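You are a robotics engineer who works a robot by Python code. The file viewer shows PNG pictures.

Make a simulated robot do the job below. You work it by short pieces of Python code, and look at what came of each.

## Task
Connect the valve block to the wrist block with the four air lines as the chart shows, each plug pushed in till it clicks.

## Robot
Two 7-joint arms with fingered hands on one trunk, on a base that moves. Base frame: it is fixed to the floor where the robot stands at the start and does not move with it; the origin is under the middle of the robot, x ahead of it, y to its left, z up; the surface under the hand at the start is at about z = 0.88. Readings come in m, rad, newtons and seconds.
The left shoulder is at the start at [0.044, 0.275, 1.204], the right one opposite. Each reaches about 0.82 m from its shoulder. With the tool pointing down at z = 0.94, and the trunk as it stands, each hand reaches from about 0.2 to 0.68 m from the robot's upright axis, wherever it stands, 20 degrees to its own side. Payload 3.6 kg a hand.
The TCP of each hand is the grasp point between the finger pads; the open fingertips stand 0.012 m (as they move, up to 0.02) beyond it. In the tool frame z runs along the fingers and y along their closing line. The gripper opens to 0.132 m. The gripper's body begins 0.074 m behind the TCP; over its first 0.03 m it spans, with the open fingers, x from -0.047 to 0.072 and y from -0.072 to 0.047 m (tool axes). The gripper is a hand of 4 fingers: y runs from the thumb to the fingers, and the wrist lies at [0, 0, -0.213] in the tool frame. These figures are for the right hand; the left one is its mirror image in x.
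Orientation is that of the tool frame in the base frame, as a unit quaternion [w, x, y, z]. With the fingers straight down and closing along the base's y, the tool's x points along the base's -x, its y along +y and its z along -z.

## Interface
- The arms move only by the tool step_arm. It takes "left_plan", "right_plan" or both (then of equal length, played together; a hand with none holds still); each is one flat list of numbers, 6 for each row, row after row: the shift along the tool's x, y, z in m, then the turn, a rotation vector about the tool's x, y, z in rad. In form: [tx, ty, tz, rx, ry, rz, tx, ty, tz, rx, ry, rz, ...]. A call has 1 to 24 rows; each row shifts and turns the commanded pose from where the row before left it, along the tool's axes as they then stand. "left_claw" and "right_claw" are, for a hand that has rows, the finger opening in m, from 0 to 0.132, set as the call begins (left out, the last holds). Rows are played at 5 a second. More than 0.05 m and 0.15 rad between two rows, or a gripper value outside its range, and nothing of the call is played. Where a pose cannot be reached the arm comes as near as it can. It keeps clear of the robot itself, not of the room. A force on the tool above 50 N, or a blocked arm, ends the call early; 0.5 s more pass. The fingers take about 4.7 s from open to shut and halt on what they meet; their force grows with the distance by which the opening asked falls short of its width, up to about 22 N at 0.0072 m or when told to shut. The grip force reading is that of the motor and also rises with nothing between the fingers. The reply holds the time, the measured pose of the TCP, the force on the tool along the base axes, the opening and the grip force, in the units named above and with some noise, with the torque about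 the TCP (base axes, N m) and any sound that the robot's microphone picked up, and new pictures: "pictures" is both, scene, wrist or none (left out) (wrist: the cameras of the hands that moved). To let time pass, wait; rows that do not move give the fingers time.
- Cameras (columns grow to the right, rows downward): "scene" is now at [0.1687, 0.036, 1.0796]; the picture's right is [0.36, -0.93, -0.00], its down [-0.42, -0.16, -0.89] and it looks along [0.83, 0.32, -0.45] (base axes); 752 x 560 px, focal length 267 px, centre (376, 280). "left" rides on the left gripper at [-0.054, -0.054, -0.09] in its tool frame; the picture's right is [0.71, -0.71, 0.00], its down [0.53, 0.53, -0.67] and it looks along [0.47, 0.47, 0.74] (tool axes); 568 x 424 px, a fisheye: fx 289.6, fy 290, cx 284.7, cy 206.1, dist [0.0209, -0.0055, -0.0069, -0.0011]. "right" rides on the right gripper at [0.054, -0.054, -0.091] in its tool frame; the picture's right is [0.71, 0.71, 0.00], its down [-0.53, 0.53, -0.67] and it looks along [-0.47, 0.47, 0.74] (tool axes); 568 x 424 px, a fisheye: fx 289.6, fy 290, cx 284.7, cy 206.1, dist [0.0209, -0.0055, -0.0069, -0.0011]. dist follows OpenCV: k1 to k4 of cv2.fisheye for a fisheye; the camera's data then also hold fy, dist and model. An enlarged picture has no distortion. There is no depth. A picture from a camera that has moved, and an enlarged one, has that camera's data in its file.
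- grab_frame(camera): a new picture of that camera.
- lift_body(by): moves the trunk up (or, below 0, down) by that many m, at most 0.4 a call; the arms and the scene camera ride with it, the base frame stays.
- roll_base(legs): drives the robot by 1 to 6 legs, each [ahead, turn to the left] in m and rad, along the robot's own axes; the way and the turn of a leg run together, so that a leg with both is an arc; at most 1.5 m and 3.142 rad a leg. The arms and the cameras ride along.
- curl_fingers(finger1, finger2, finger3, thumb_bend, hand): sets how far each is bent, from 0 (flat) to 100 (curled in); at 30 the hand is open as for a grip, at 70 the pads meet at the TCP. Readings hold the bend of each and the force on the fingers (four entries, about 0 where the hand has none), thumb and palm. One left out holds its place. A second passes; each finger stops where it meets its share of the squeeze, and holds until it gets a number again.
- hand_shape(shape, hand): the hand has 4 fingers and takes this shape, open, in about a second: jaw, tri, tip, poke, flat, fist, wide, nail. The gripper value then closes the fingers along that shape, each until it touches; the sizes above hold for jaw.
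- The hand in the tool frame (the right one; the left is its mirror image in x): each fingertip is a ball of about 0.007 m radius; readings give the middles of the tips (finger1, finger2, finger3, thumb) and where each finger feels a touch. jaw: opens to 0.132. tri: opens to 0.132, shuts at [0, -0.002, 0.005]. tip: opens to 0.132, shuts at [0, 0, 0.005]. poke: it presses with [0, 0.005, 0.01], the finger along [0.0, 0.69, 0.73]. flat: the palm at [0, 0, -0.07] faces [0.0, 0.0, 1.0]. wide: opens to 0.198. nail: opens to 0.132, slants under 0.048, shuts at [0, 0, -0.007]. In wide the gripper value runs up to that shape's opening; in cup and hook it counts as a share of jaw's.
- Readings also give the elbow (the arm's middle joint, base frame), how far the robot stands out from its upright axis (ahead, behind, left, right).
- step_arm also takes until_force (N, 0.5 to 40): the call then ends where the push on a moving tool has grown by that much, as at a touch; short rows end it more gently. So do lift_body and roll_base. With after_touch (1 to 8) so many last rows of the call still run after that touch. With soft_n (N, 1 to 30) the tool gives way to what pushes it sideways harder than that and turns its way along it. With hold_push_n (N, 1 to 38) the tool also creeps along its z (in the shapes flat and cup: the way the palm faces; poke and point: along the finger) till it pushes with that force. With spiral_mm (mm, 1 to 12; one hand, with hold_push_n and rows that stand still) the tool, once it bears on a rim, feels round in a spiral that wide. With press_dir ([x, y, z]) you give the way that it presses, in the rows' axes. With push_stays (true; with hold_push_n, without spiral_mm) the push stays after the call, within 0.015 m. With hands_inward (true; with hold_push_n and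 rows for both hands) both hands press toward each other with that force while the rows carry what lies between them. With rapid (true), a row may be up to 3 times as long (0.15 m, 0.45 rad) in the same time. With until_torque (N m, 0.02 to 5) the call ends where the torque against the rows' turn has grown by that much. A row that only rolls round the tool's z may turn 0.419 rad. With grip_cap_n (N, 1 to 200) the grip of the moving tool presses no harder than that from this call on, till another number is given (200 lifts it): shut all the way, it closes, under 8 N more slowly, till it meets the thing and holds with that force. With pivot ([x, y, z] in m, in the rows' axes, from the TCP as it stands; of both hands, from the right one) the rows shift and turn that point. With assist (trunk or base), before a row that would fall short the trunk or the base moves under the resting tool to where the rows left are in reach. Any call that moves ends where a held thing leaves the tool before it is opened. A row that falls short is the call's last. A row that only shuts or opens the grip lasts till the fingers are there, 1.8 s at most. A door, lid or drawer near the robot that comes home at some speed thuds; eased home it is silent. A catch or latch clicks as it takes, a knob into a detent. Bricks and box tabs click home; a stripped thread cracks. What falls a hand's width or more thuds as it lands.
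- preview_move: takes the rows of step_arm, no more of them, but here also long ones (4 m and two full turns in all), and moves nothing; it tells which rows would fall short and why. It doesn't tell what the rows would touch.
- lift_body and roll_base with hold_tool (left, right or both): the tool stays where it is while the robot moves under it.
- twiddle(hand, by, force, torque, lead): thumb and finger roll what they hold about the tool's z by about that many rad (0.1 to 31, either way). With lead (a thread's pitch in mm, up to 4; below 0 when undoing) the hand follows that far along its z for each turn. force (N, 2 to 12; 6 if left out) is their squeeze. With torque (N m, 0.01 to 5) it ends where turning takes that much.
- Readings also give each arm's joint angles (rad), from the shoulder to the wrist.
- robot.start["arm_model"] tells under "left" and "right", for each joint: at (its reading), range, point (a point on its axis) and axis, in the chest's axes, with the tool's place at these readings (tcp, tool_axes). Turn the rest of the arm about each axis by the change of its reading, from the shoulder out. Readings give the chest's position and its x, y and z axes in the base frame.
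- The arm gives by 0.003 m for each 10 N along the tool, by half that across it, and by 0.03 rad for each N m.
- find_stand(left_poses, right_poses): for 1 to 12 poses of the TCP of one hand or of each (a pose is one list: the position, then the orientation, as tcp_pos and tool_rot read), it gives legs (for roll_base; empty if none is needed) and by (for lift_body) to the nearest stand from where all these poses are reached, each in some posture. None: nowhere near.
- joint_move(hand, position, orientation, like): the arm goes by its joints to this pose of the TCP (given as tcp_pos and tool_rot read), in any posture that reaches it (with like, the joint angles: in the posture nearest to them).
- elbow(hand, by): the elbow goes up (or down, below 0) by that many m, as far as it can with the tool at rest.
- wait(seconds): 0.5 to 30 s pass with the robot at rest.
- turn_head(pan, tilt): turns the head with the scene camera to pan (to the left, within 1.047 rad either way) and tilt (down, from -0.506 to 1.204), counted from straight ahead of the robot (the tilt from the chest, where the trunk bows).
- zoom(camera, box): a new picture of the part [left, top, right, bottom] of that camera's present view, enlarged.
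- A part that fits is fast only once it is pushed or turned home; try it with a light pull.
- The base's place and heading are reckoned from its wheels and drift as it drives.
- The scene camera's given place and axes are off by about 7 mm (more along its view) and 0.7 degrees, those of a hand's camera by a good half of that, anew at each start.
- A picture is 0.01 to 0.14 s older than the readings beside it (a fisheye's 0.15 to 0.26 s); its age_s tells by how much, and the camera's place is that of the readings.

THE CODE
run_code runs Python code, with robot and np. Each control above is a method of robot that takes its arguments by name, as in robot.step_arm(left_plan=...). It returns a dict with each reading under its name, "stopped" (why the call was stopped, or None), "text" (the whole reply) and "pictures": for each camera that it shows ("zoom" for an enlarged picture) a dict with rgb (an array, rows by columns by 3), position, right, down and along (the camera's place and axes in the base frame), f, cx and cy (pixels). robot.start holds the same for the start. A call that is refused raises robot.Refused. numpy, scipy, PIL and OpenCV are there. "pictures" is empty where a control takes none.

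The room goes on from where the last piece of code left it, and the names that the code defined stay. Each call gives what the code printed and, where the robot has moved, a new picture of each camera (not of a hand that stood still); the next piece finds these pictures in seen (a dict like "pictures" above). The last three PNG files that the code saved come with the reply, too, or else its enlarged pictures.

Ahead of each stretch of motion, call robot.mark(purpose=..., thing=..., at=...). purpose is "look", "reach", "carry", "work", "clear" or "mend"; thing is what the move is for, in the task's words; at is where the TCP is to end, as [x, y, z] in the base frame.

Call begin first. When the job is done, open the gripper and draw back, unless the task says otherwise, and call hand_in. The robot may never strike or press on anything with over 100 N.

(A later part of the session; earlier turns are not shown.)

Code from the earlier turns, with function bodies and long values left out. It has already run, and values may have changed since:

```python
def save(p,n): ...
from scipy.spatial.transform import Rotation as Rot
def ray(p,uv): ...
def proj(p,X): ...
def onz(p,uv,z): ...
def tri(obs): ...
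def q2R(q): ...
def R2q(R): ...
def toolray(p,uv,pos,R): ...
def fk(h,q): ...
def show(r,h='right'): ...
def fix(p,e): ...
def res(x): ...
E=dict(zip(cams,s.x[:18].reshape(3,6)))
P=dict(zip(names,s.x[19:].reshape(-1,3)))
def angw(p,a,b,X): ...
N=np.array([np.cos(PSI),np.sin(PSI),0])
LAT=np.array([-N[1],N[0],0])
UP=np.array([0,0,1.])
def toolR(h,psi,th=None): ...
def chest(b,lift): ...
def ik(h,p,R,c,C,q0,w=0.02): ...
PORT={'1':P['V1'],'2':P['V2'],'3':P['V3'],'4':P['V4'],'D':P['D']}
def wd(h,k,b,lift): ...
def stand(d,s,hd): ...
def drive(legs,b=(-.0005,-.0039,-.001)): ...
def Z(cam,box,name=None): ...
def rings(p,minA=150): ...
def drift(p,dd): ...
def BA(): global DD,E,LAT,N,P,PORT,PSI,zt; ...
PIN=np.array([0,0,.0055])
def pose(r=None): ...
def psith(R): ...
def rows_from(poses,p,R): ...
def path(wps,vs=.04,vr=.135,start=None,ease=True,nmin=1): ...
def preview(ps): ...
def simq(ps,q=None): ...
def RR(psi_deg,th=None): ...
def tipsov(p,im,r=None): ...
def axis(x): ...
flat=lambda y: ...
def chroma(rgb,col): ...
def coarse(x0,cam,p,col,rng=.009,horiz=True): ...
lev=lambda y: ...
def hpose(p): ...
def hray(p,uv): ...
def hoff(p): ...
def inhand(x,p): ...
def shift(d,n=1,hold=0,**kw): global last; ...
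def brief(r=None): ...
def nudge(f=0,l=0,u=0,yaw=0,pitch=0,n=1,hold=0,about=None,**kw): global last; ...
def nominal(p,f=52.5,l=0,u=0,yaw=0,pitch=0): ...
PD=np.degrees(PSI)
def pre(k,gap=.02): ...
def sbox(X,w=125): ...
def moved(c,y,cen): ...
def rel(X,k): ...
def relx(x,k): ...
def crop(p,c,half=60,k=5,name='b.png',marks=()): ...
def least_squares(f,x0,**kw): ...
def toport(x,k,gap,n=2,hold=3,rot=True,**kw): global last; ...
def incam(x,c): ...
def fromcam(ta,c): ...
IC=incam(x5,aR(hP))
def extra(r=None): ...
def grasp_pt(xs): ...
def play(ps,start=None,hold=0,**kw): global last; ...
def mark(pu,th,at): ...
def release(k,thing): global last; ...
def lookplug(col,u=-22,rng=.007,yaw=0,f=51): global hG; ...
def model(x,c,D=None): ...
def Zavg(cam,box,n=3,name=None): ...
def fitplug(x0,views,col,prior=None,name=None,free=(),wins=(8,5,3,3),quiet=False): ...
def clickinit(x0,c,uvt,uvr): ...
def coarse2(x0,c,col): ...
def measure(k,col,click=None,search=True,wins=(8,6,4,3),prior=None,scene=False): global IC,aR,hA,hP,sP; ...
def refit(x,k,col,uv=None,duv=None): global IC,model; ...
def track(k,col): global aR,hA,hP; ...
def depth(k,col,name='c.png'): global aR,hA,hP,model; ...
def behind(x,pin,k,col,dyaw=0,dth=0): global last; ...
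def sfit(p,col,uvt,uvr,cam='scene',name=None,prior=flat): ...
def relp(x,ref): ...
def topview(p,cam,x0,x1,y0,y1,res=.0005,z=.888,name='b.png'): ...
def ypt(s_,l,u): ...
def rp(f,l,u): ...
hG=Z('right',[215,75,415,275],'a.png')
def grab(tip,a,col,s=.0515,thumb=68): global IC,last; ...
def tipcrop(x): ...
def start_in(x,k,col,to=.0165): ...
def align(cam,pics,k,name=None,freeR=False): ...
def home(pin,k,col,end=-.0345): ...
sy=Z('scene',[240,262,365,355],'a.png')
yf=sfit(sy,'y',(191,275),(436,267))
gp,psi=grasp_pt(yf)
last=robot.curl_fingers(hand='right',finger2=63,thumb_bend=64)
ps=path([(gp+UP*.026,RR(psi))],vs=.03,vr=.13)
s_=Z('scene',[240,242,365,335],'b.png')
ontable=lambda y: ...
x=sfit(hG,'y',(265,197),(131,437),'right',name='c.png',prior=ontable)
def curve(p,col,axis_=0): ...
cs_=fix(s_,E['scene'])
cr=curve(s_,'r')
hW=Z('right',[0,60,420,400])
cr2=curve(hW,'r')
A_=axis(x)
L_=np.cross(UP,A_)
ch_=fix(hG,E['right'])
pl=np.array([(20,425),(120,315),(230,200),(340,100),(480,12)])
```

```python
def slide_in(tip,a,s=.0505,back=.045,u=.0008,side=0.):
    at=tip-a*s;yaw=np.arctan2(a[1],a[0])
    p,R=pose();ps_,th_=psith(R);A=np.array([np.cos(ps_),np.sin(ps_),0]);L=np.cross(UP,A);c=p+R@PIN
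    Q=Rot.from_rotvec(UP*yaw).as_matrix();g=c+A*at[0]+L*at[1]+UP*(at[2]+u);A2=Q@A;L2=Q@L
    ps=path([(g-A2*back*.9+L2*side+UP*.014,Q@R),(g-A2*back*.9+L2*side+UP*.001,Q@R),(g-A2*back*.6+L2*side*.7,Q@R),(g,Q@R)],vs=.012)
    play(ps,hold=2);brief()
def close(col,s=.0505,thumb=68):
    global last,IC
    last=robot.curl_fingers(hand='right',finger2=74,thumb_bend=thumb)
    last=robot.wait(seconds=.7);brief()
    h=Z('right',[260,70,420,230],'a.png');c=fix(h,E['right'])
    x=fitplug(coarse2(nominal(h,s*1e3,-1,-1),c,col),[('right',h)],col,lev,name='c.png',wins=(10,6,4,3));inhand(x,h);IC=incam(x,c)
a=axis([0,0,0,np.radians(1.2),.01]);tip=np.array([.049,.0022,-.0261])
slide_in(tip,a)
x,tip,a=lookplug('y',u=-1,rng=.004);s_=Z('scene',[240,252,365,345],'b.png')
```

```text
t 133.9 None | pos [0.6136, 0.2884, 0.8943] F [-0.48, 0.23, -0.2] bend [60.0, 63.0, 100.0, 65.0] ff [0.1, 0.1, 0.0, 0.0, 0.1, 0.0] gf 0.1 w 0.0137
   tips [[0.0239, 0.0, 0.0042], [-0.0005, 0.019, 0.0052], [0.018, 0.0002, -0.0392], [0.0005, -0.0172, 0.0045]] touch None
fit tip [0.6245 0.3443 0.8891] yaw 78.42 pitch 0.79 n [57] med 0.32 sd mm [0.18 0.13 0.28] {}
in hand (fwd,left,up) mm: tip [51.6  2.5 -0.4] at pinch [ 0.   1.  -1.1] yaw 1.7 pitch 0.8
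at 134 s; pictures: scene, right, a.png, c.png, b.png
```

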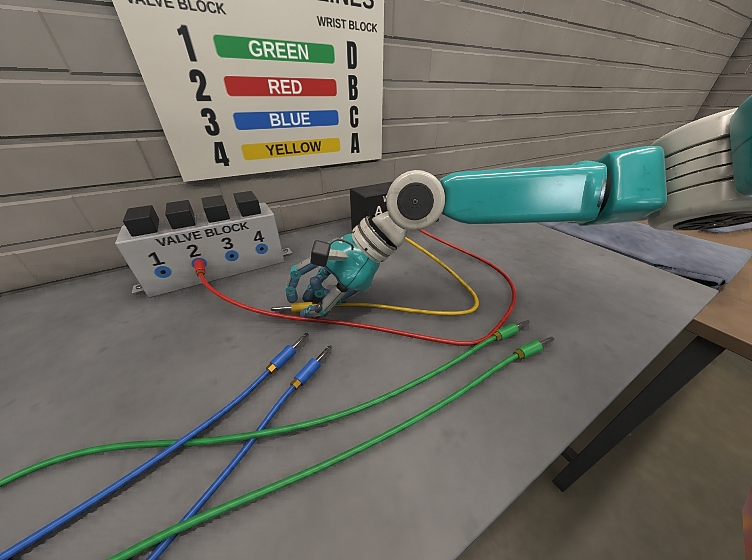

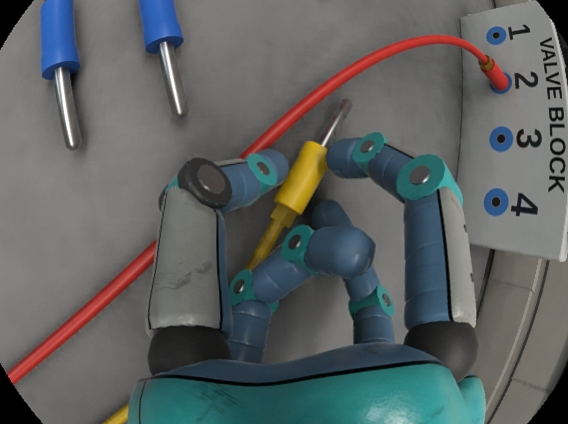

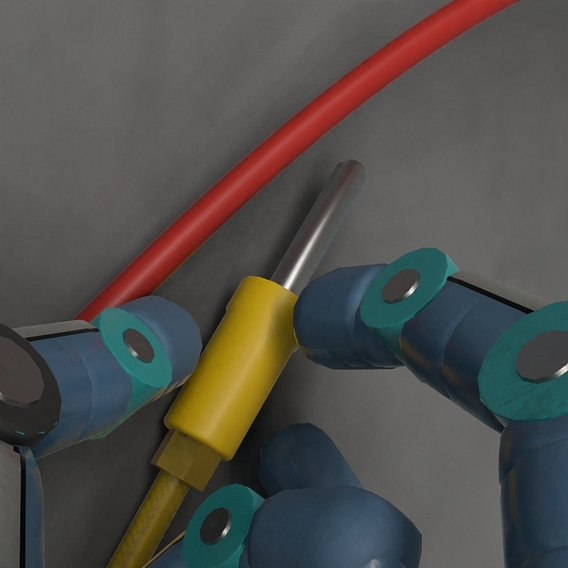

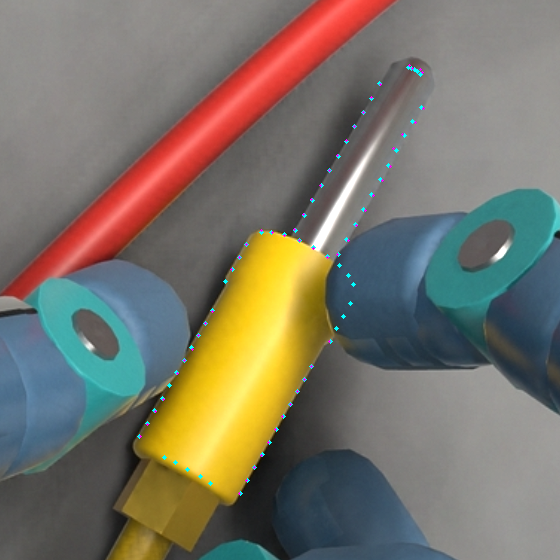

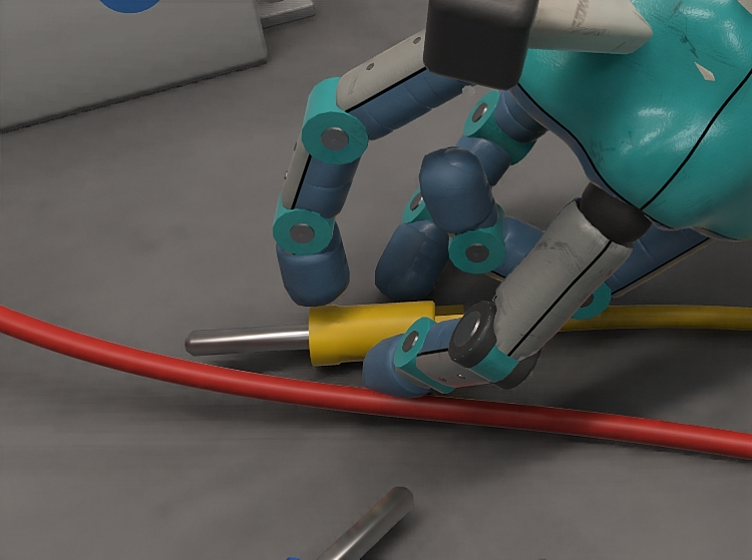

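```python
nudge(f=2,l=.7,u=-1.0,hold=1);brief()
close('y')
```

```text
t 134.4 None | pos [0.6135, 0.2908, 0.893] F [-0.2, -0.1, 1.0] bend [60.0, 63.0, 100.0, 65.0] ff [0.0, 0.1, 0.1, 0.1, 0.0, 0.0] gf 0.0 w 0.0137
   tips [[0.0239, 0.0, 0.0042], [-0.0005, 0.019, 0.0052], [0.018, 0.0002, -0.0392], [0.0005, -0.0172, 0.0045]] touch None
t 136.4 None | pos [0.6134, 0.2909, 0.8934] F [-0.42, -0.11, 0.05] bend [60.0, 65.0, 100.0, 67.0] ff [0.0, 7.1, 0.0, 0.0, 6.2, 0.0] gf 6.8 w 0.0103
   tips [[0.0239, 0.0, 0.0042], [0.0005, 0.0138, 0.0065], [0.018, 0.0002, -0.0392], [-0.0005, -0.0095, 0.0039]] touch [None, [-0.0009, 0.01, 0.0077], None, [-0.0005, -0.0054, 0.0046]]
fit tip [0.621  0.3429 0.8915] yaw 83.32 pitch 0.66 n [46] med 0.39 sd mm [0.18 0.15 0.27] {}
in hand (fwd,left,up) mm: tip [48.   5.5  2.3] at pinch [ 0.  -0.1  1.8] yaw 6.6 pitch 0.6
at 136 s; pictures: scene, right, a.png, c.png
```

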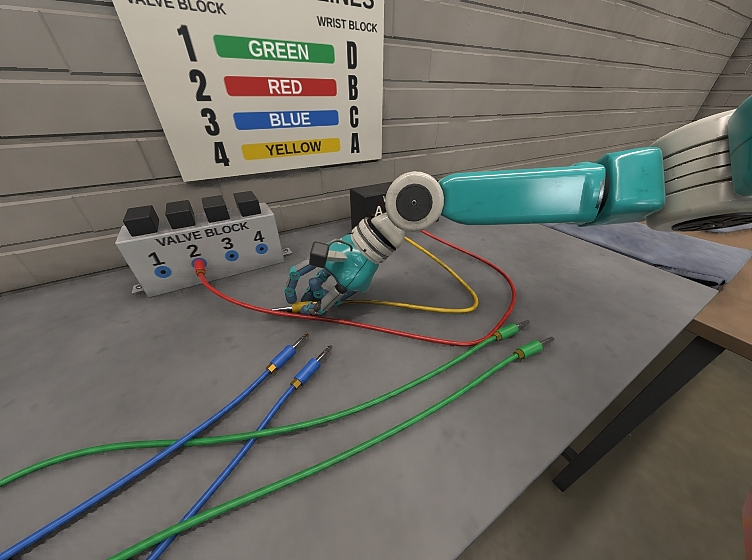

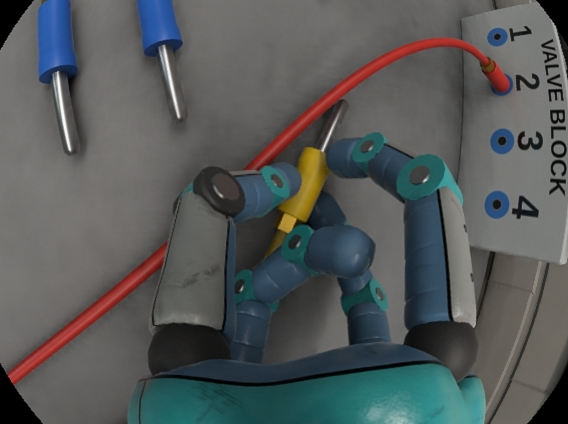

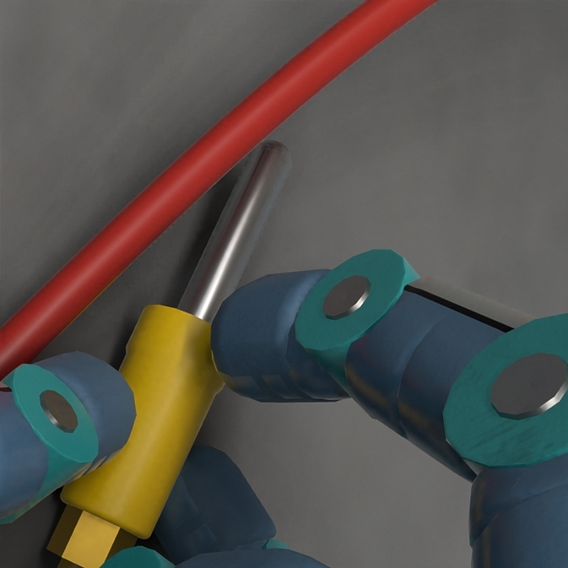

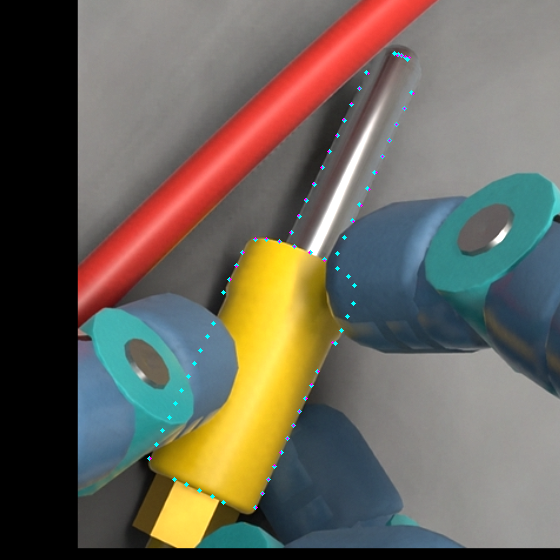

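```python
p,R=pose();g=p+R@PIN
mark('carry','second yellow plug',pre('4',.012))
ps=path([(g+[.016,0,.008],RR(70,45)),([.66,.31,.925],RR(35,43.5)),(pre('4',.012)+UP*.001,RR(PD-8,43))],vs=.02,vr=.12)
play(ps,hold=3);brief();print(last['right_joint angles'],last['right_elbow'])
if not last['stopped']:x=measure('4','y');tipcrop(x)
```

```text
t 139.4 None | pos [0.6988, 0.3326, 0.9263] F [0.21, -0.2, -0.53] bend [60.0, 64.0, 100.0, 67.0] ff [0.1, 6.2, 0.1, 0.0, 6.0, 0.0] gf 6.1 w 0.0102
   tips [[0.0239, 0.0, 0.0042], [-0.0002, 0.0148, 0.0069], [0.018, 0.0002, -0.0392], [-0.0003, -0.0079, 0.0033]] touch [None, [-0.0006, 0.0115, 0.007], None, [0.0001, -0.004, 0.0052]]
[0.483, 0.202, -0.531, 1.616, -0.185, -1.463, 2.529] [0.4042, 0.0896, 1.0164]
align right [1.82 1.19 0.29] [ 0.08 -0.2  -0.23] n [118] med 0.03
fit tip [0.7524 0.3452 0.9253] yaw 15.70 pitch 3.47 n [50] med 0.21 sd mm [0.14 0.1  0.2 ] {}
  rel port (fwd,left,up) mm [-14.44   1.91   3.58] yaw 5.9 pitch 3.5
in hand (fwd,left,up) mm: tip [47.1 10.1  5.1] at pinch [ 0.  -2.   0.7] yaw 14.4 pitch 5.2
at 139 s; pictures: scene, right, a.png, c.png, b.png
```

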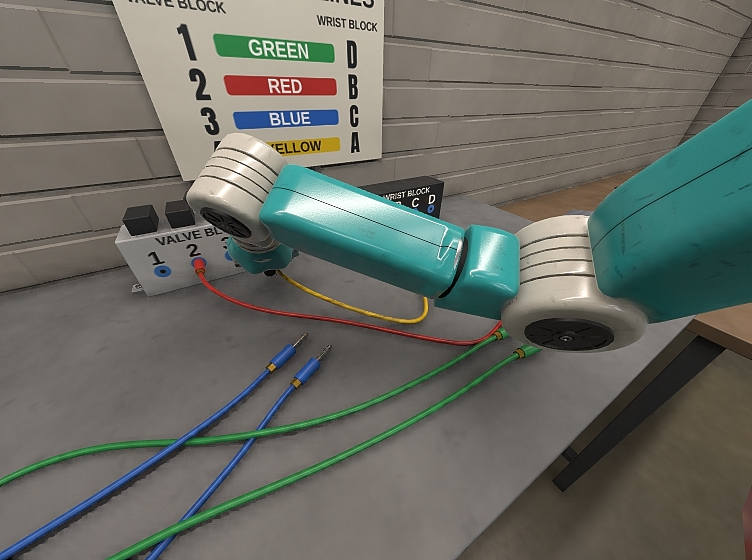

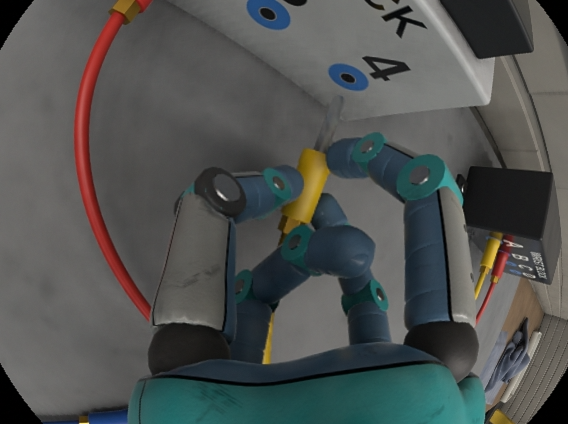

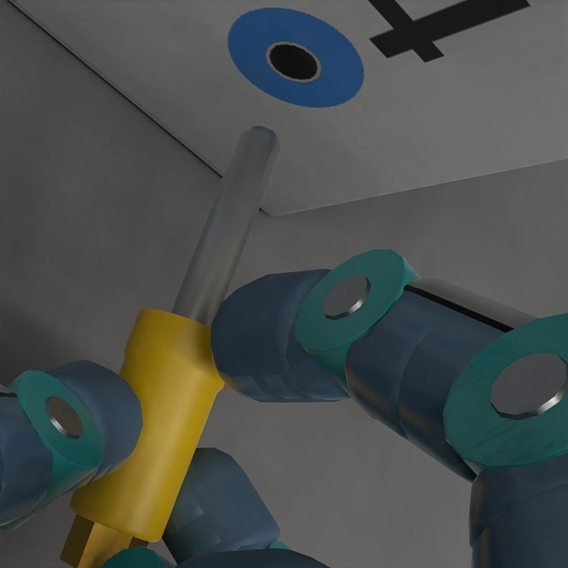

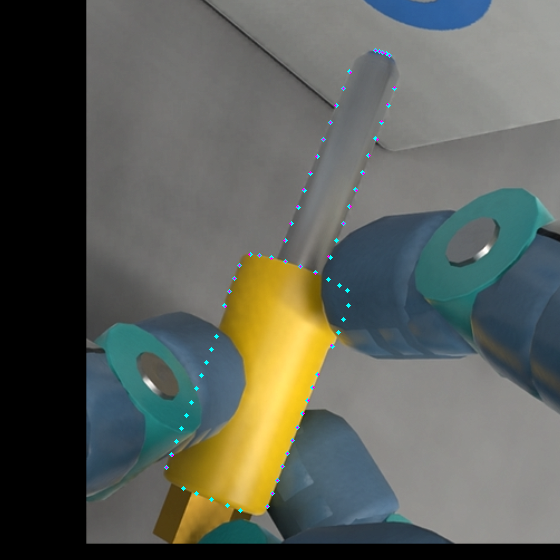

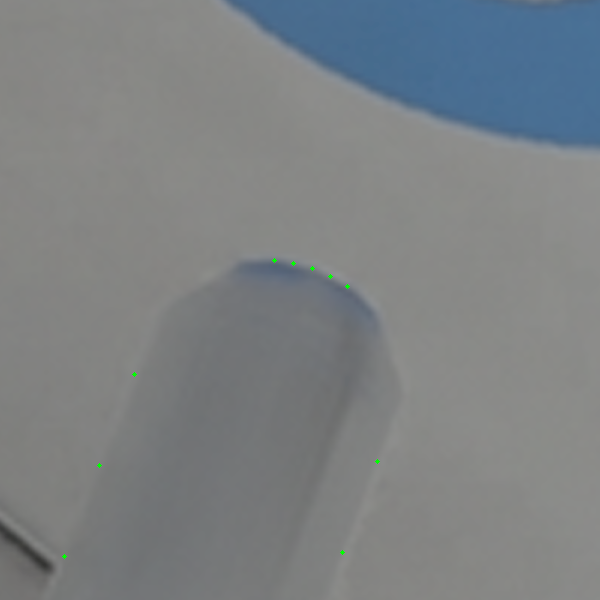

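```python
mark('work','yellow plug into valve port 4',PORT['4']-N*.04)
xx=x.copy();xx[:3]+=LAT*.0012
toport(xx,'4',.002,n=3);brief();x=track('4','y')
```

```text
t 141.5 None | pos [0.7106, 0.3377, 0.9257] F [0.22, 0.0, -0.21] bend [60.0, 64.0, 100.0, 67.0] ff [0.0, 6.2, 0.1, 0.0, 6.2, 0.0] gf 6.6 w 0.0101
   tips [[0.0239, 0.0, 0.0042], [-0.0002, 0.0148, 0.0069], [0.018, 0.0002, -0.0392], [-0.0003, -0.0069, 0.0028]] touch [None, [-0.0011, 0.0103, 0.0072], None, [-0.0004, -0.0025, 0.005]]
align right [ 0.84 -0.   -0.28] [ 0.07 -0.14 -0.15] n [93] med 0.02
fit tip [0.7643 0.3458 0.922 ] yaw 11.26 pitch -0.29 n [46] med 0.15 sd mm [0.11 0.09 0.18] {}
  rel port (fwd,left,up) mm [-2.62  0.45  0.22] yaw 1.4 pitch -0.3
in hand (fwd,left,up) mm: tip [46.7 10.9  5.2] at pinch [ 0.  -2.1  0.9] yaw 15.6 pitch 5.1
at 142 s; pictures: scene, right, a.png, c.png, b.png
```

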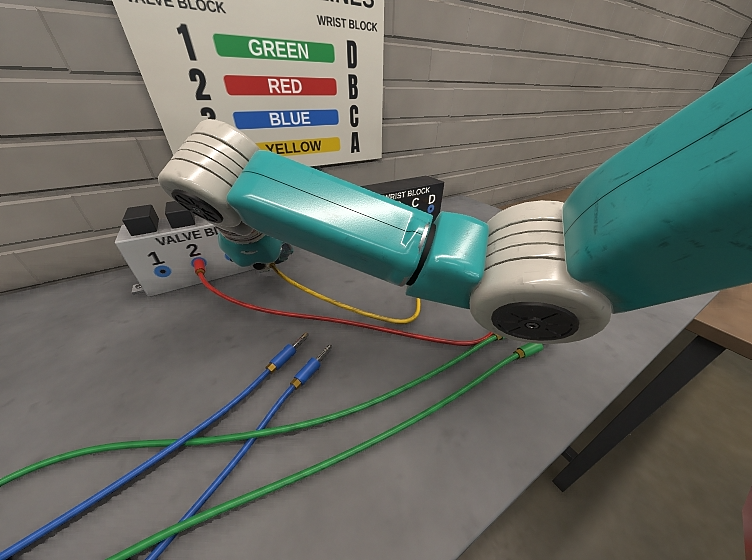

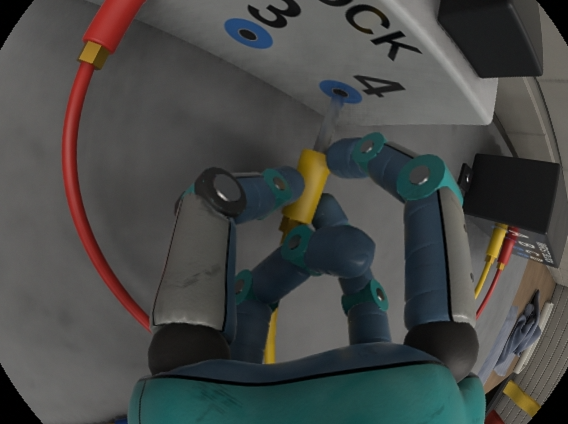

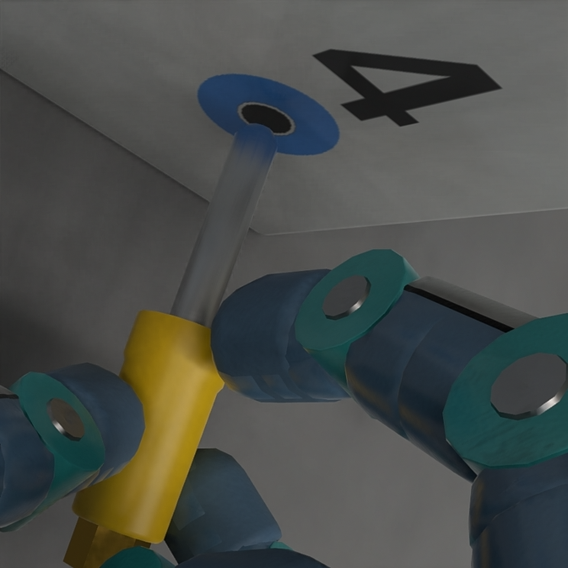

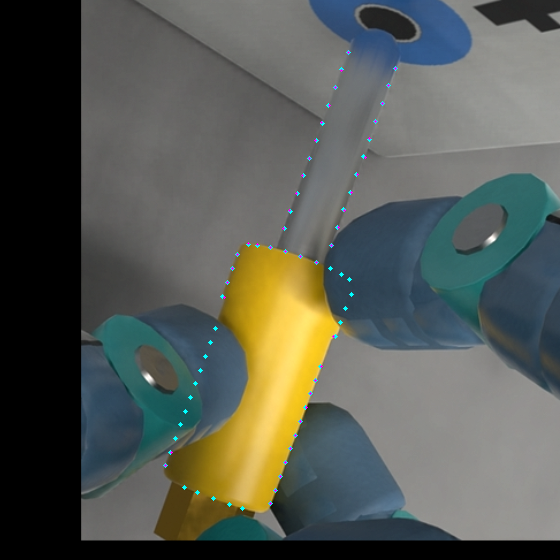

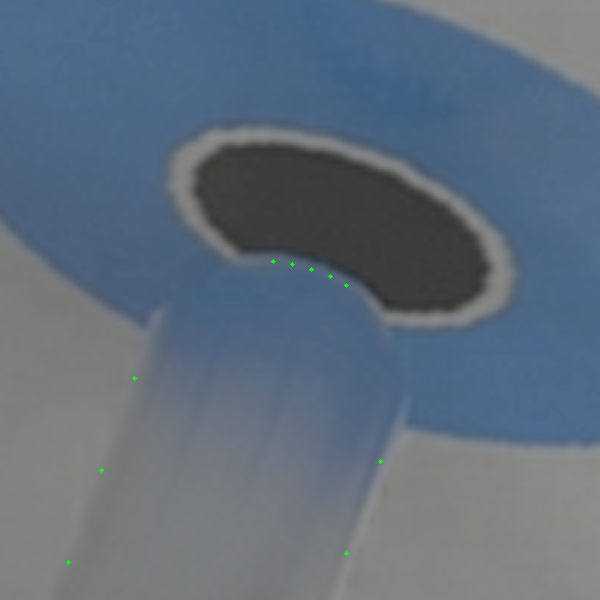

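```python
x=refit(x,'4','y',duv=np.array([.4,-1.2]))
x,pin=start_in(x,'4','y',to=.015)
```

```text
fit tip [0.7643 0.346  0.9223] yaw 11.46 pitch 0.05 n [46] med 0.20 sd mm [0.12 0.09 0.19] {}
  rel port (fwd,left,up) mm [-2.61  0.67  0.57] yaw 1.6 pitch 0.0
in hand (fwd,left,up) mm: tip [46.6 11.1  5.6] at pinch [ 0.  -2.1  1. ] yaw 15.8 pitch 5.4
t 147.2 None | pos [0.7247, 0.3402, 0.925] F [-5.3, -1.1, 0.0] bend [60.0, 64.0, 100.0, 68.0] ff [0.0, 6.6, 0.1, 0.1, 7.0, 0.0] gf 7.1 w 0.0099
   tips [[0.0239, 0.0, 0.0042], [0.0003, 0.0162, 0.007], [0.018, 0.0002, -0.0392], [0.0001, -0.0067, 0.0021]] touch [None, [-0.0008, 0.011, 0.0067], None, [-0.0001, -0.0025, 0.0044]]
went 0.014319815857025152
align right [ 1.42 -0.91  0.13] [ 0.04 -0.17 -0.14] n [104] med 0.02
fit tip [0.7771 0.3477 0.9218] yaw 11.13 pitch -0.06 n [25] med 0.03 sd mm [0.07 0.1  0.12] {}
  rel port (fwd,left,up) mm [10.27  0.12  0.02] yaw 1.3 pitch -0.1
  pinch rel port [-36.93   1.37  -1.27] psi,th [-14.1  39.3]
at 147 s; pictures: scene, right, b.png, a.png, c.png
```

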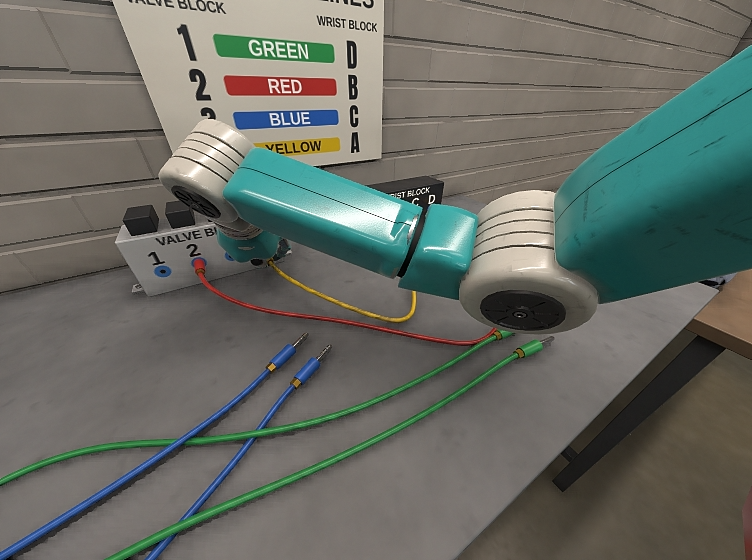

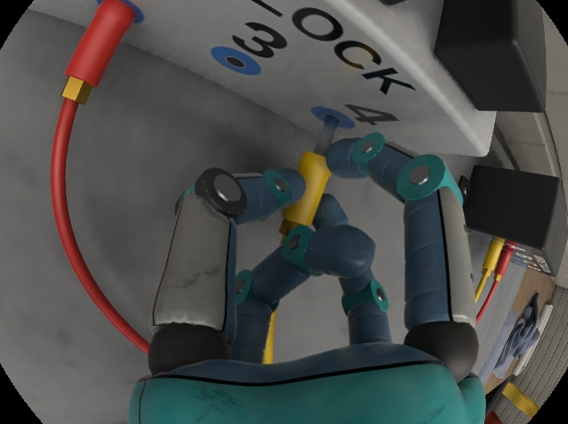

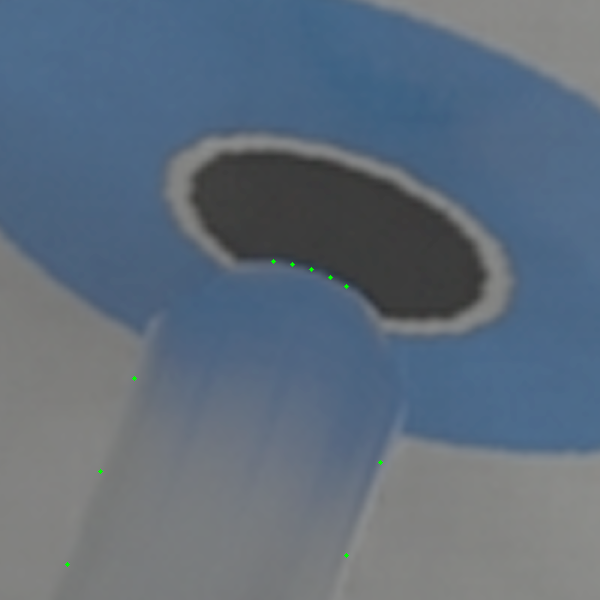

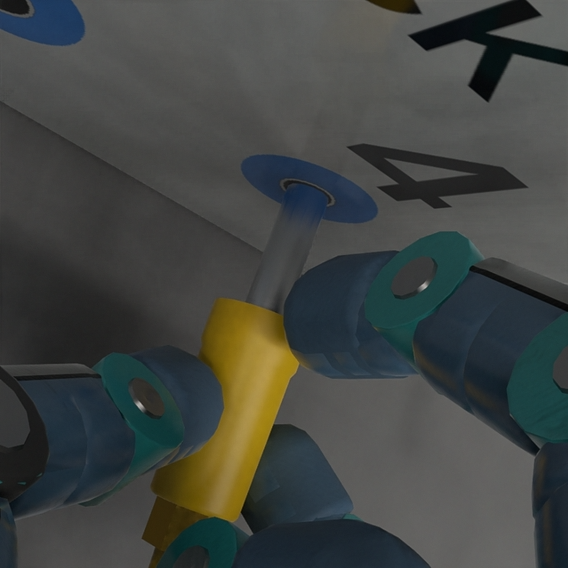

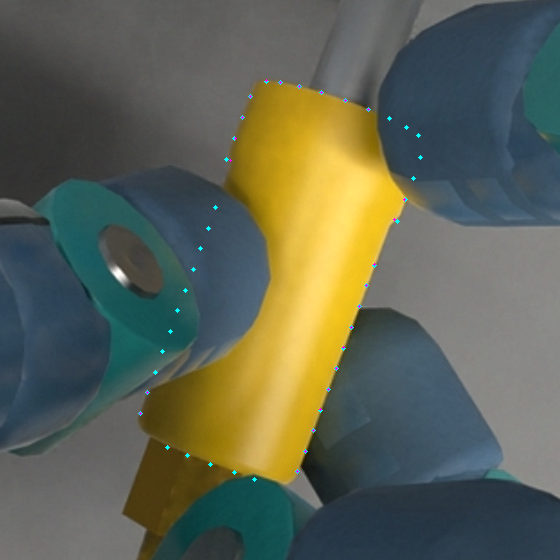

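```python
def regrip(k,col,dyaw,dth):
    global last
    last=robot.curl_fingers(hand='right',finger2=62,thumb_bend=62);brief()
    x,pin=depth(k,col)
    if (x[:3]-PORT[k])@N>.007:return behind(x,pin,k,col,dyaw=dyaw,dth=dth)
    print('NOT IN');return x,pin
x,pin=regrip('4','y',12,5)
```

```text
t 148.2 None | pos [0.7271, 0.3404, 0.9241] F [-1.13, -0.47, 0.16] bend [60.0, 62.0, 100.0, 61.0] ff [0.0, 0.0, 0.0, 0.0, 0.0, 0.1] gf 0.1 w 0.0159
   tips [[0.0239, 0.0, 0.0042], [0.001, 0.0189, 0.0057], [0.018, 0.0002, -0.0392], [0.0, -0.0203, 0.0041]] touch None
align right [ 1.32 -0.49 -0.6 ] [ 0.   -0.12 -0.07] n [80] med 0.03
fit tip [0.7772 0.3478 0.9218] yaw 10.99 pitch 0.48 n [35] med 0.06 sd mm [0.06 0.09 0.12] {}
  rel port (fwd,left,up) mm [10.44  0.15  0.08] yaw 1.2 pitch 0.5
  pinch rel port [-34.43   0.61  -1.57] psi,th [-14.2  39.4]
t 150.6 None | pos [0.6951, 0.3326, 0.9256] F [-0.08, -0.28, -0.11] bend [60.0, 68.0, 100.0, 70.0] ff [0.0, 0.0, 0.0, 0.0, 0.1, 0.1] gf 0.0 w 0.0095
   tips [[0.0239, 0.0, 0.0042], [0.0001, 0.0088, 0.0062], [0.018, 0.0002, -0.0392], [0.0001, -0.0068, 0.0059]] touch None
align right [ 2.12 -0.37 -0.64] [ 0.13 -0.17 -0.22] n [121] med 0.02
fit tip [0.7772 0.3476 0.9218] yaw 9.35 pitch 0.83 n [32] med 0.04 sd mm [0.15 0.09 0.13] {}
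  rel port (fwd,left,up) mm [10.35  0.01  0.08] yaw -0.5 pitch 0.8
  pinch rel port [-67.65  -1.08   0.38] psi,th [-2.5 44.6]
at 151 s; pictures: scene, right, a.png, c.png
```

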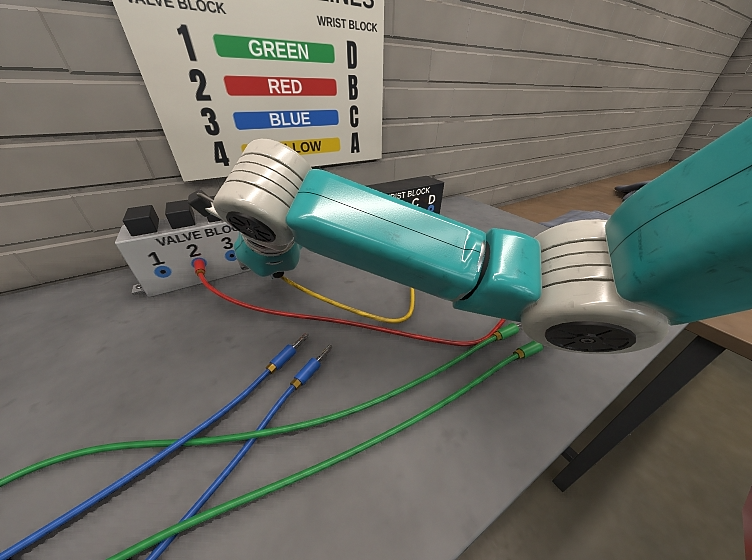

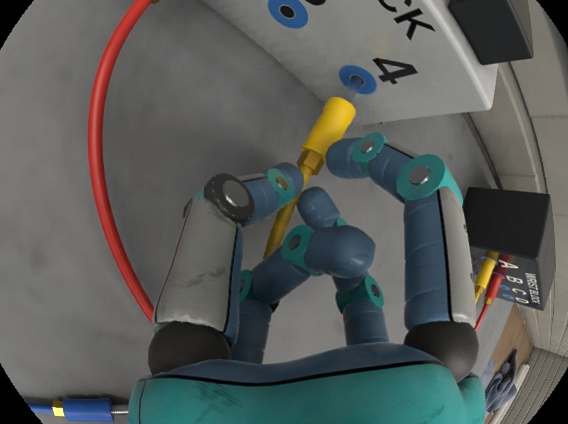

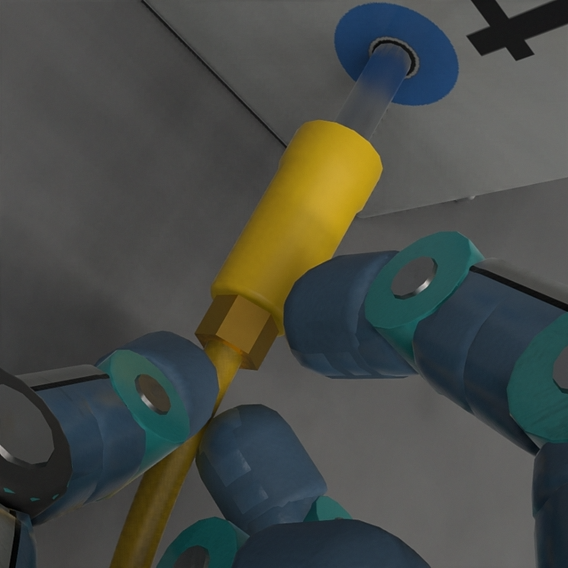

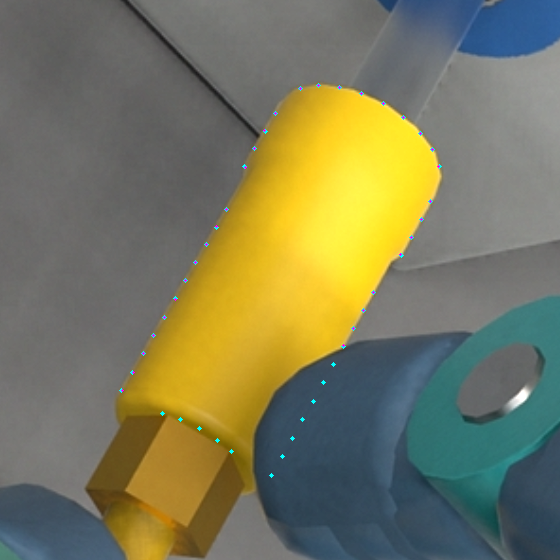

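```python
def home(pin,k,col,end=-.034):
    d=PORT[k]+N*end+UP*.0002-LAT*.0003-pin;L=d@N;lat=d-N*L;p,R=pose();n=int(np.ceil(L/.003))
    play([(p+lat*min(1,3*i/n)+N*L*i/n,R) for i in range(1,n+1)],hold=2,until_force=28);brief()
    return depth(k,col)
x,pin=home(pin,'4','y');print(last['right_joint angles'])
sb=Z('scene',[240,315,365,408]);sl=Z('scene',[0,280,376,560],'b.png')
bf=fitplug(coarse(np.r_[P['p_bf_tip'],np.radians(-50.2),.01],'scene',sb,'b',.004),[('scene',sb)],'b',flat)
bn=fitplug(coarse(np.r_[P['p_bn_tip'],np.radians(-51.5),.01],'scene',sb,'b',.004),[('scene',sb)],'b',flat,name='c.png')
```

```text
t 153.9 None | pos [0.7259, 0.3389, 0.9295] F [-6.12, -1.49, 6.97] bend [60.0, 69.0, 100.0, 70.0] ff [0.0, 5.5, 0.1, 0.0, 9.1, 0.0] gf 7.3 w 0.0091
   tips [[0.0239, 0.0, 0.0042], [0.0, 0.008, 0.005], [0.018, 0.0002, -0.0392], [-0.0004, -0.0074, 0.0062]] touch [None, [-0.0036, 0.0056, 0.0124], None, [-0.0018, -0.0035, 0.0089]]
align right [0.66 0.94 0.39] [ 0.02 -0.1  -0.11] n [107] med 0.01
fit tip [0.7773 0.3471 0.9222] yaw 6.69 pitch 2.83 n [22] med 0.27 sd mm [0.12 0.1  0.13] {}
  rel port (fwd,left,up) mm [10.34 -0.47  0.42] yaw -3.1 pitch 2.8
  pinch rel port [-35.11   0.09   4.28] psi,th [-2.4 44.9]
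[0.522, 0.253, -0.518, 1.559, -0.096, -1.328, 2.454]
fit tip [0.5584 0.3021 0.89  ] yaw -51.26 pitch 0.53 n [71] med 0.39 sd mm [0.07 0.05 0.05] {}
fit tip [0.5267 0.2775 0.8901] yaw -51.84 pitch 0.53 n [70] med 0.41 sd mm [0.06 0.05 0.05] {}
at 154 s; pictures: scene, right, a.png, b.png, c.png
```

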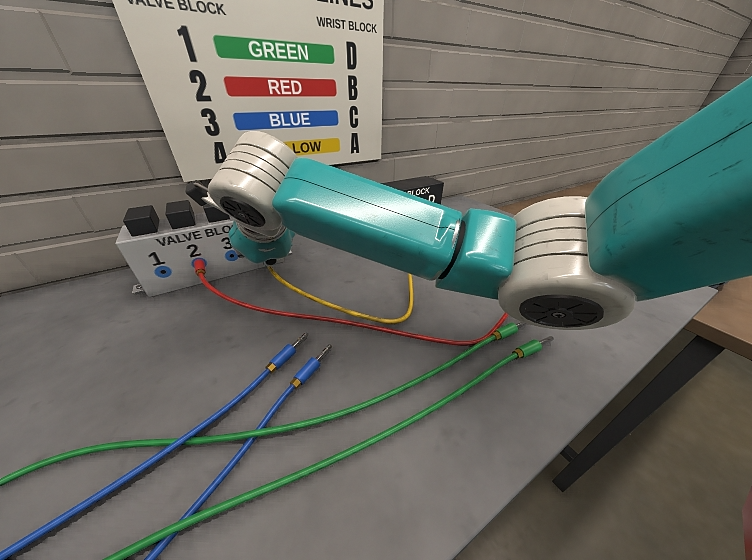

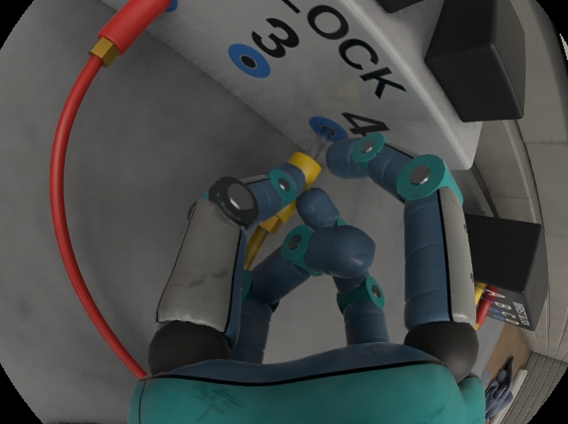

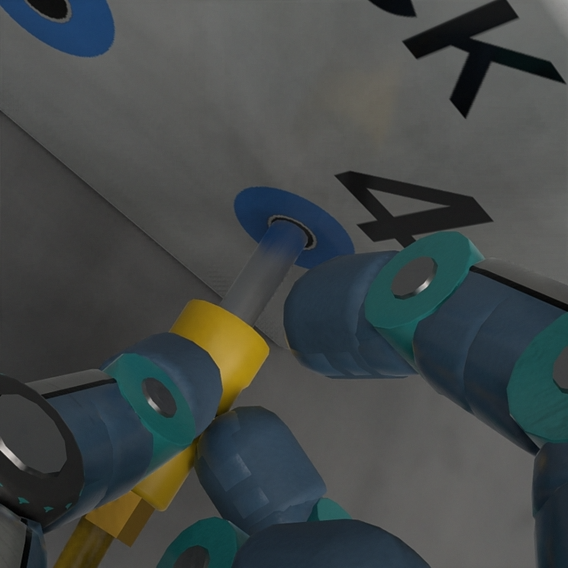

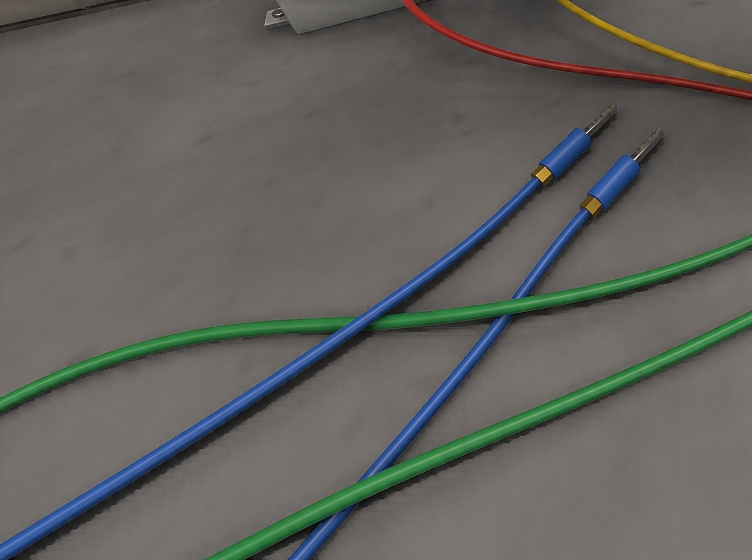

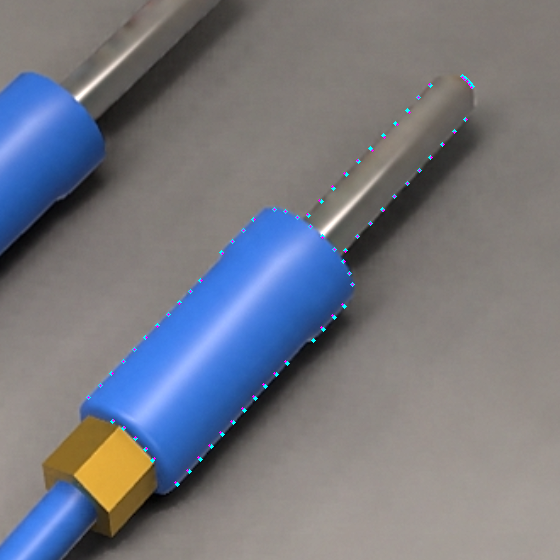

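```python
def behind(x,pin,k,col,dyaw=0,dth=0):
    global last
    tgt=PORT[k]+N*((x[:3]-PORT[k])@N-.078)-UP*.002-LAT*np.clip(axis(x)@LAT*.03,-.0005,.0005);p,R=pose();c=p+R@PIN;ps=[]
    n=2 if abs(dyaw)<12 else 3
    for s_ in np.arange(1,n+1)/n:
        Q=(Rot.from_rotvec(UP*np.radians(dyaw)*s_)*Rot.from_rotvec(-LAT*np.radians(dth)*s_)).as_matrix();ps.append((c+(tgt-pin)*s_+Q@(p-c),Q@R))
    play(ps)
    last=robot.curl_fingers(hand='right',finger2=71,thumb_bend=70);last=robot.wait(seconds=.5);brief()
    return depth(k,col)
def home(pin,k,col,end=-.034):
    p,R=pose();d=PORT[k]+N*end-UP*.0017-LAT*.0003-pin;L=d@N;lat=d-N*L;n=int(np.ceil(L/.003))
    play([(p+lat*min(1,i/1.5)+N*L*i/n+UP*.0014*np.clip((i/n-.4)/.4,0,1),R) for i in range(1,n+1)],hold=2,until_force=28);brief()
    return depth(k,col)
mark('mend','yellow plug into valve port 4',PORT['4']-N*.045)
x,pin=regrip('4','y',1,0)
```

```text
t 155.0 None | pos [0.7273, 0.3376, 0.9254] F [-1.66, -0.59, 2.09] bend [60.0, 62.0, 100.0, 62.0] ff [0.0, 0.0, 0.0, 0.1, 0.0, 0.0] gf 0.0 w 0.0166
   tips [[0.0239, 0.0, 0.0042], [-0.0003, 0.0199, 0.0052], [0.018, 0.0002, -0.0392], [-0.0007, -0.0212, 0.0055]] touch None
align right [2.67 0.19 0.26] [ 0.   -0.14 -0.11] n [105] med 0.01
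fit tip [0.7774 0.3477 0.9219] yaw 10.15 pitch 1.07 n [38] med 0.04 sd mm [0.08 0.09 0.12] {}
  rel port (fwd,left,up) mm [10.54  0.05  0.15] yaw 0.3 pitch 1.1
  pinch rel port [-33.04  -1.13  -0.59] psi,th [-2.5 44.5]
t 157.9 None | pos [0.6924, 0.3336, 0.924] F [-0.39, -0.85, 0.33] bend [60.0, 67.0, 100.0, 70.0] ff [0.0, 0.0, 0.0, 0.0, 0.1, 0.0] gf 0.2 w 0.0097
   tips [[0.0239, 0.0, 0.0042], [0.0004, 0.0099, 0.0058], [0.018, 0.0002, -0.0392], [0.0001, -0.0077, 0.0057]] touch None
align right [ 1.6  -0.27 -0.18] [ 0.02 -0.19 -0.12] n [121] med 0.02
fit tip [0.7775 0.3476 0.9219] yaw 8.60 pitch 1.41 n [32] med 0.21 sd mm [0.15 0.09 0.13] {}
  rel port (fwd,left,up) mm [10.61 -0.04  0.12] yaw -1.2 pitch 1.4
  pinch rel port [-69.31   0.84  -2.57] psi,th [-1.4 44.5]
at 158 s; pictures: scene, right, a.png, c.png
```

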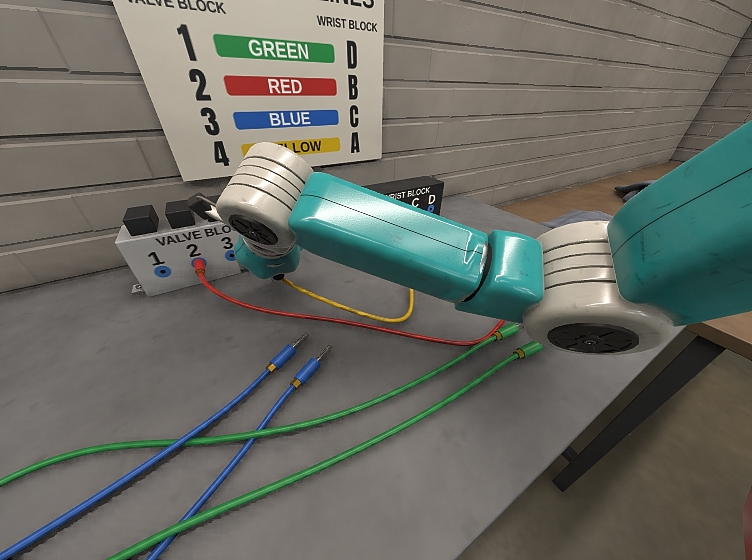

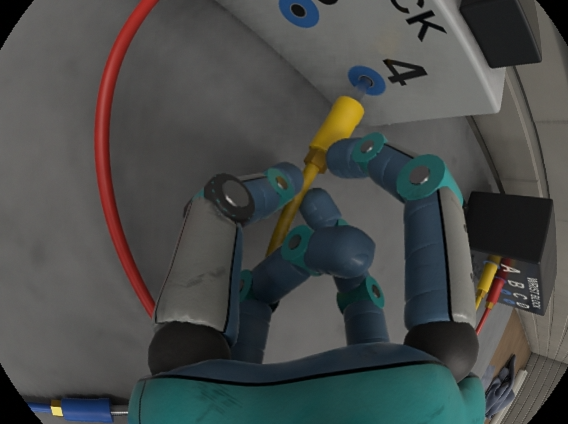

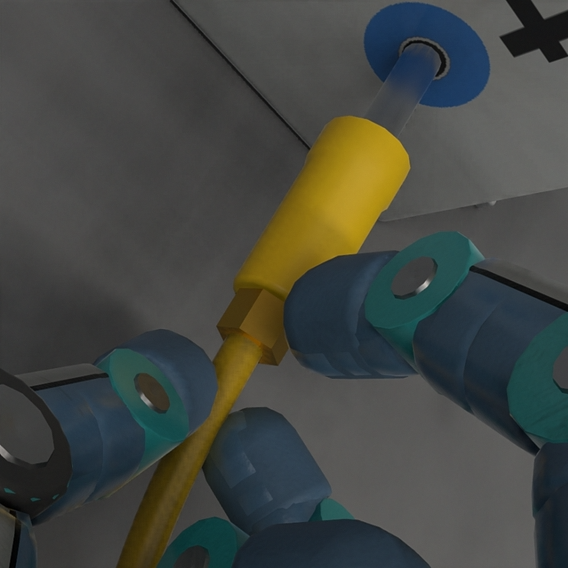

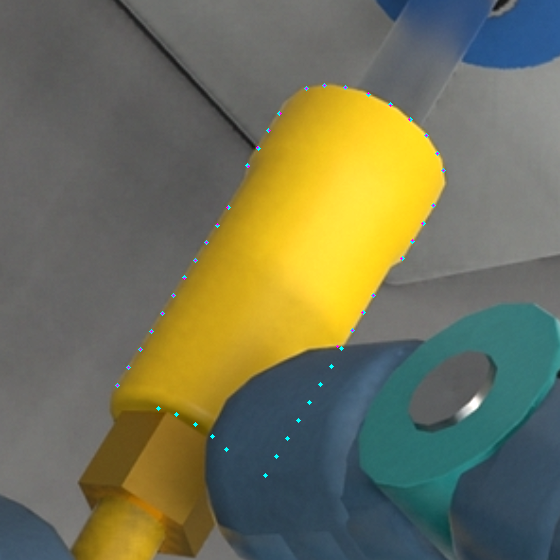

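```python
mark('work','yellow plug into valve port 4',PORT['4']-N*.045)
def push1(pin,x,k,col):
    "take up the gap and push 7 mm into the seal"
    p,R=pose();L=(x[:3]-pin)@N-.073+.0125;d=PORT[k]-UP*.0022-pin;lat=d-N*(d@N);n=int(np.ceil(L/.0033))
    play([(p+lat+N*L*i/n,R) for i in range(1,n+1)],hold=1,until_force=28);brief()
    x2,pin2=depth(k,col);return x2,pin2,(pin-PORT[k])@N+L
def push2(pin,cm,k,col,end=-.034):
    p,R=pose();L=end-cm;d=PORT[k]-UP*.0012-pin;lat=d-N*(d@N);lat=np.clip(lat,-.0012,.0012);n=max(2,int(np.ceil(L/.003)))
    play([(p+lat*min(1,i/3)+N*L*i/n,R) for i in range(1,n+1)],hold=2,until_force=18);brief()
    return depth(k,col)
def home(x,pin,k,col):
    x2,pin2,cm=push1(pin,x,k,col)
    if (x2[:3]-pin2)@N>.0685 and not last['stopped']:return push2(pin2,cm,k,col)
    print('CHECK',cm);return x2,pin2
x,pin=home(x,pin,'4','y')
```

```text
t 159.6 None | pos [0.7073, 0.3366, 0.9239] F [-10.5, -3.6, 1.8] bend [60.0, 69.0, 100.0, 70.0] ff [0.1, 2.5, 0.0, 0.0, 0.8, 0.1] gf 1.3 w 0.0091
   tips [[0.0239, 0.0, 0.0042], [0.0, 0.0073, 0.0057], [0.018, 0.0002, -0.0392], [-0.0002, -0.0071, 0.0065]] touch [None, [0.0023, 0.0061, 0.0094], None, [0.0032, -0.0037, 0.0098]]
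align right [ 2.6   0.14 -0.82] [ 0.06 -0.19 -0.18] n [121] med 0.01
fit tip [0.784  0.3486 0.922 ] yaw 8.64 pitch 1.10 n [30] med 0.04 sd mm [0.11 0.11 0.16] {}
  rel port (fwd,left,up) mm [17.28 -0.18  0.21] yaw -1.2 pitch 1.1
  pinch rel port [-54.06   0.77  -1.77] psi,th [-1.3 44.2]
   >> heard: snap
t 161.7 None | pos [0.7215, 0.3386, 0.9237] F [-14.57, -6.33, 1.1] bend [60.0, 70.0, 100.0, 71.0] ff [0.0, 7.2, 0.0, 0.1, 2.2, 0.0] gf 4.9 w 0.0098
   tips [[0.0239, 0.0, 0.0042], [-0.0009, 0.0071, 0.0042], [0.018, 0.0002, -0.0392], [0.0006, -0.0082, 0.0045]] touch [None, [0.0028, 0.0058, 0.0083], None, [0.0035, -0.0048, 0.0084]]
   >> heard: snap
align right [ 2.2  -1.97 -0.47] [ 0.05 -0.11 -0.17] n [93] med 0.03
fit tip [0.7966 0.3505 0.9218] yaw 8.37 pitch 0.25 n [31] med 0.24 sd mm [0.08 0.15 0.24] {}
  rel port (fwd,left,up) mm [29.99 -0.5   0.02] yaw -1.5 pitch 0.2
  pinch rel port [-39.7   -1.27  -1.62] psi,th [-1.4 44.1]
at 162 s; pictures: scene, right, left, a.png, c.png
```

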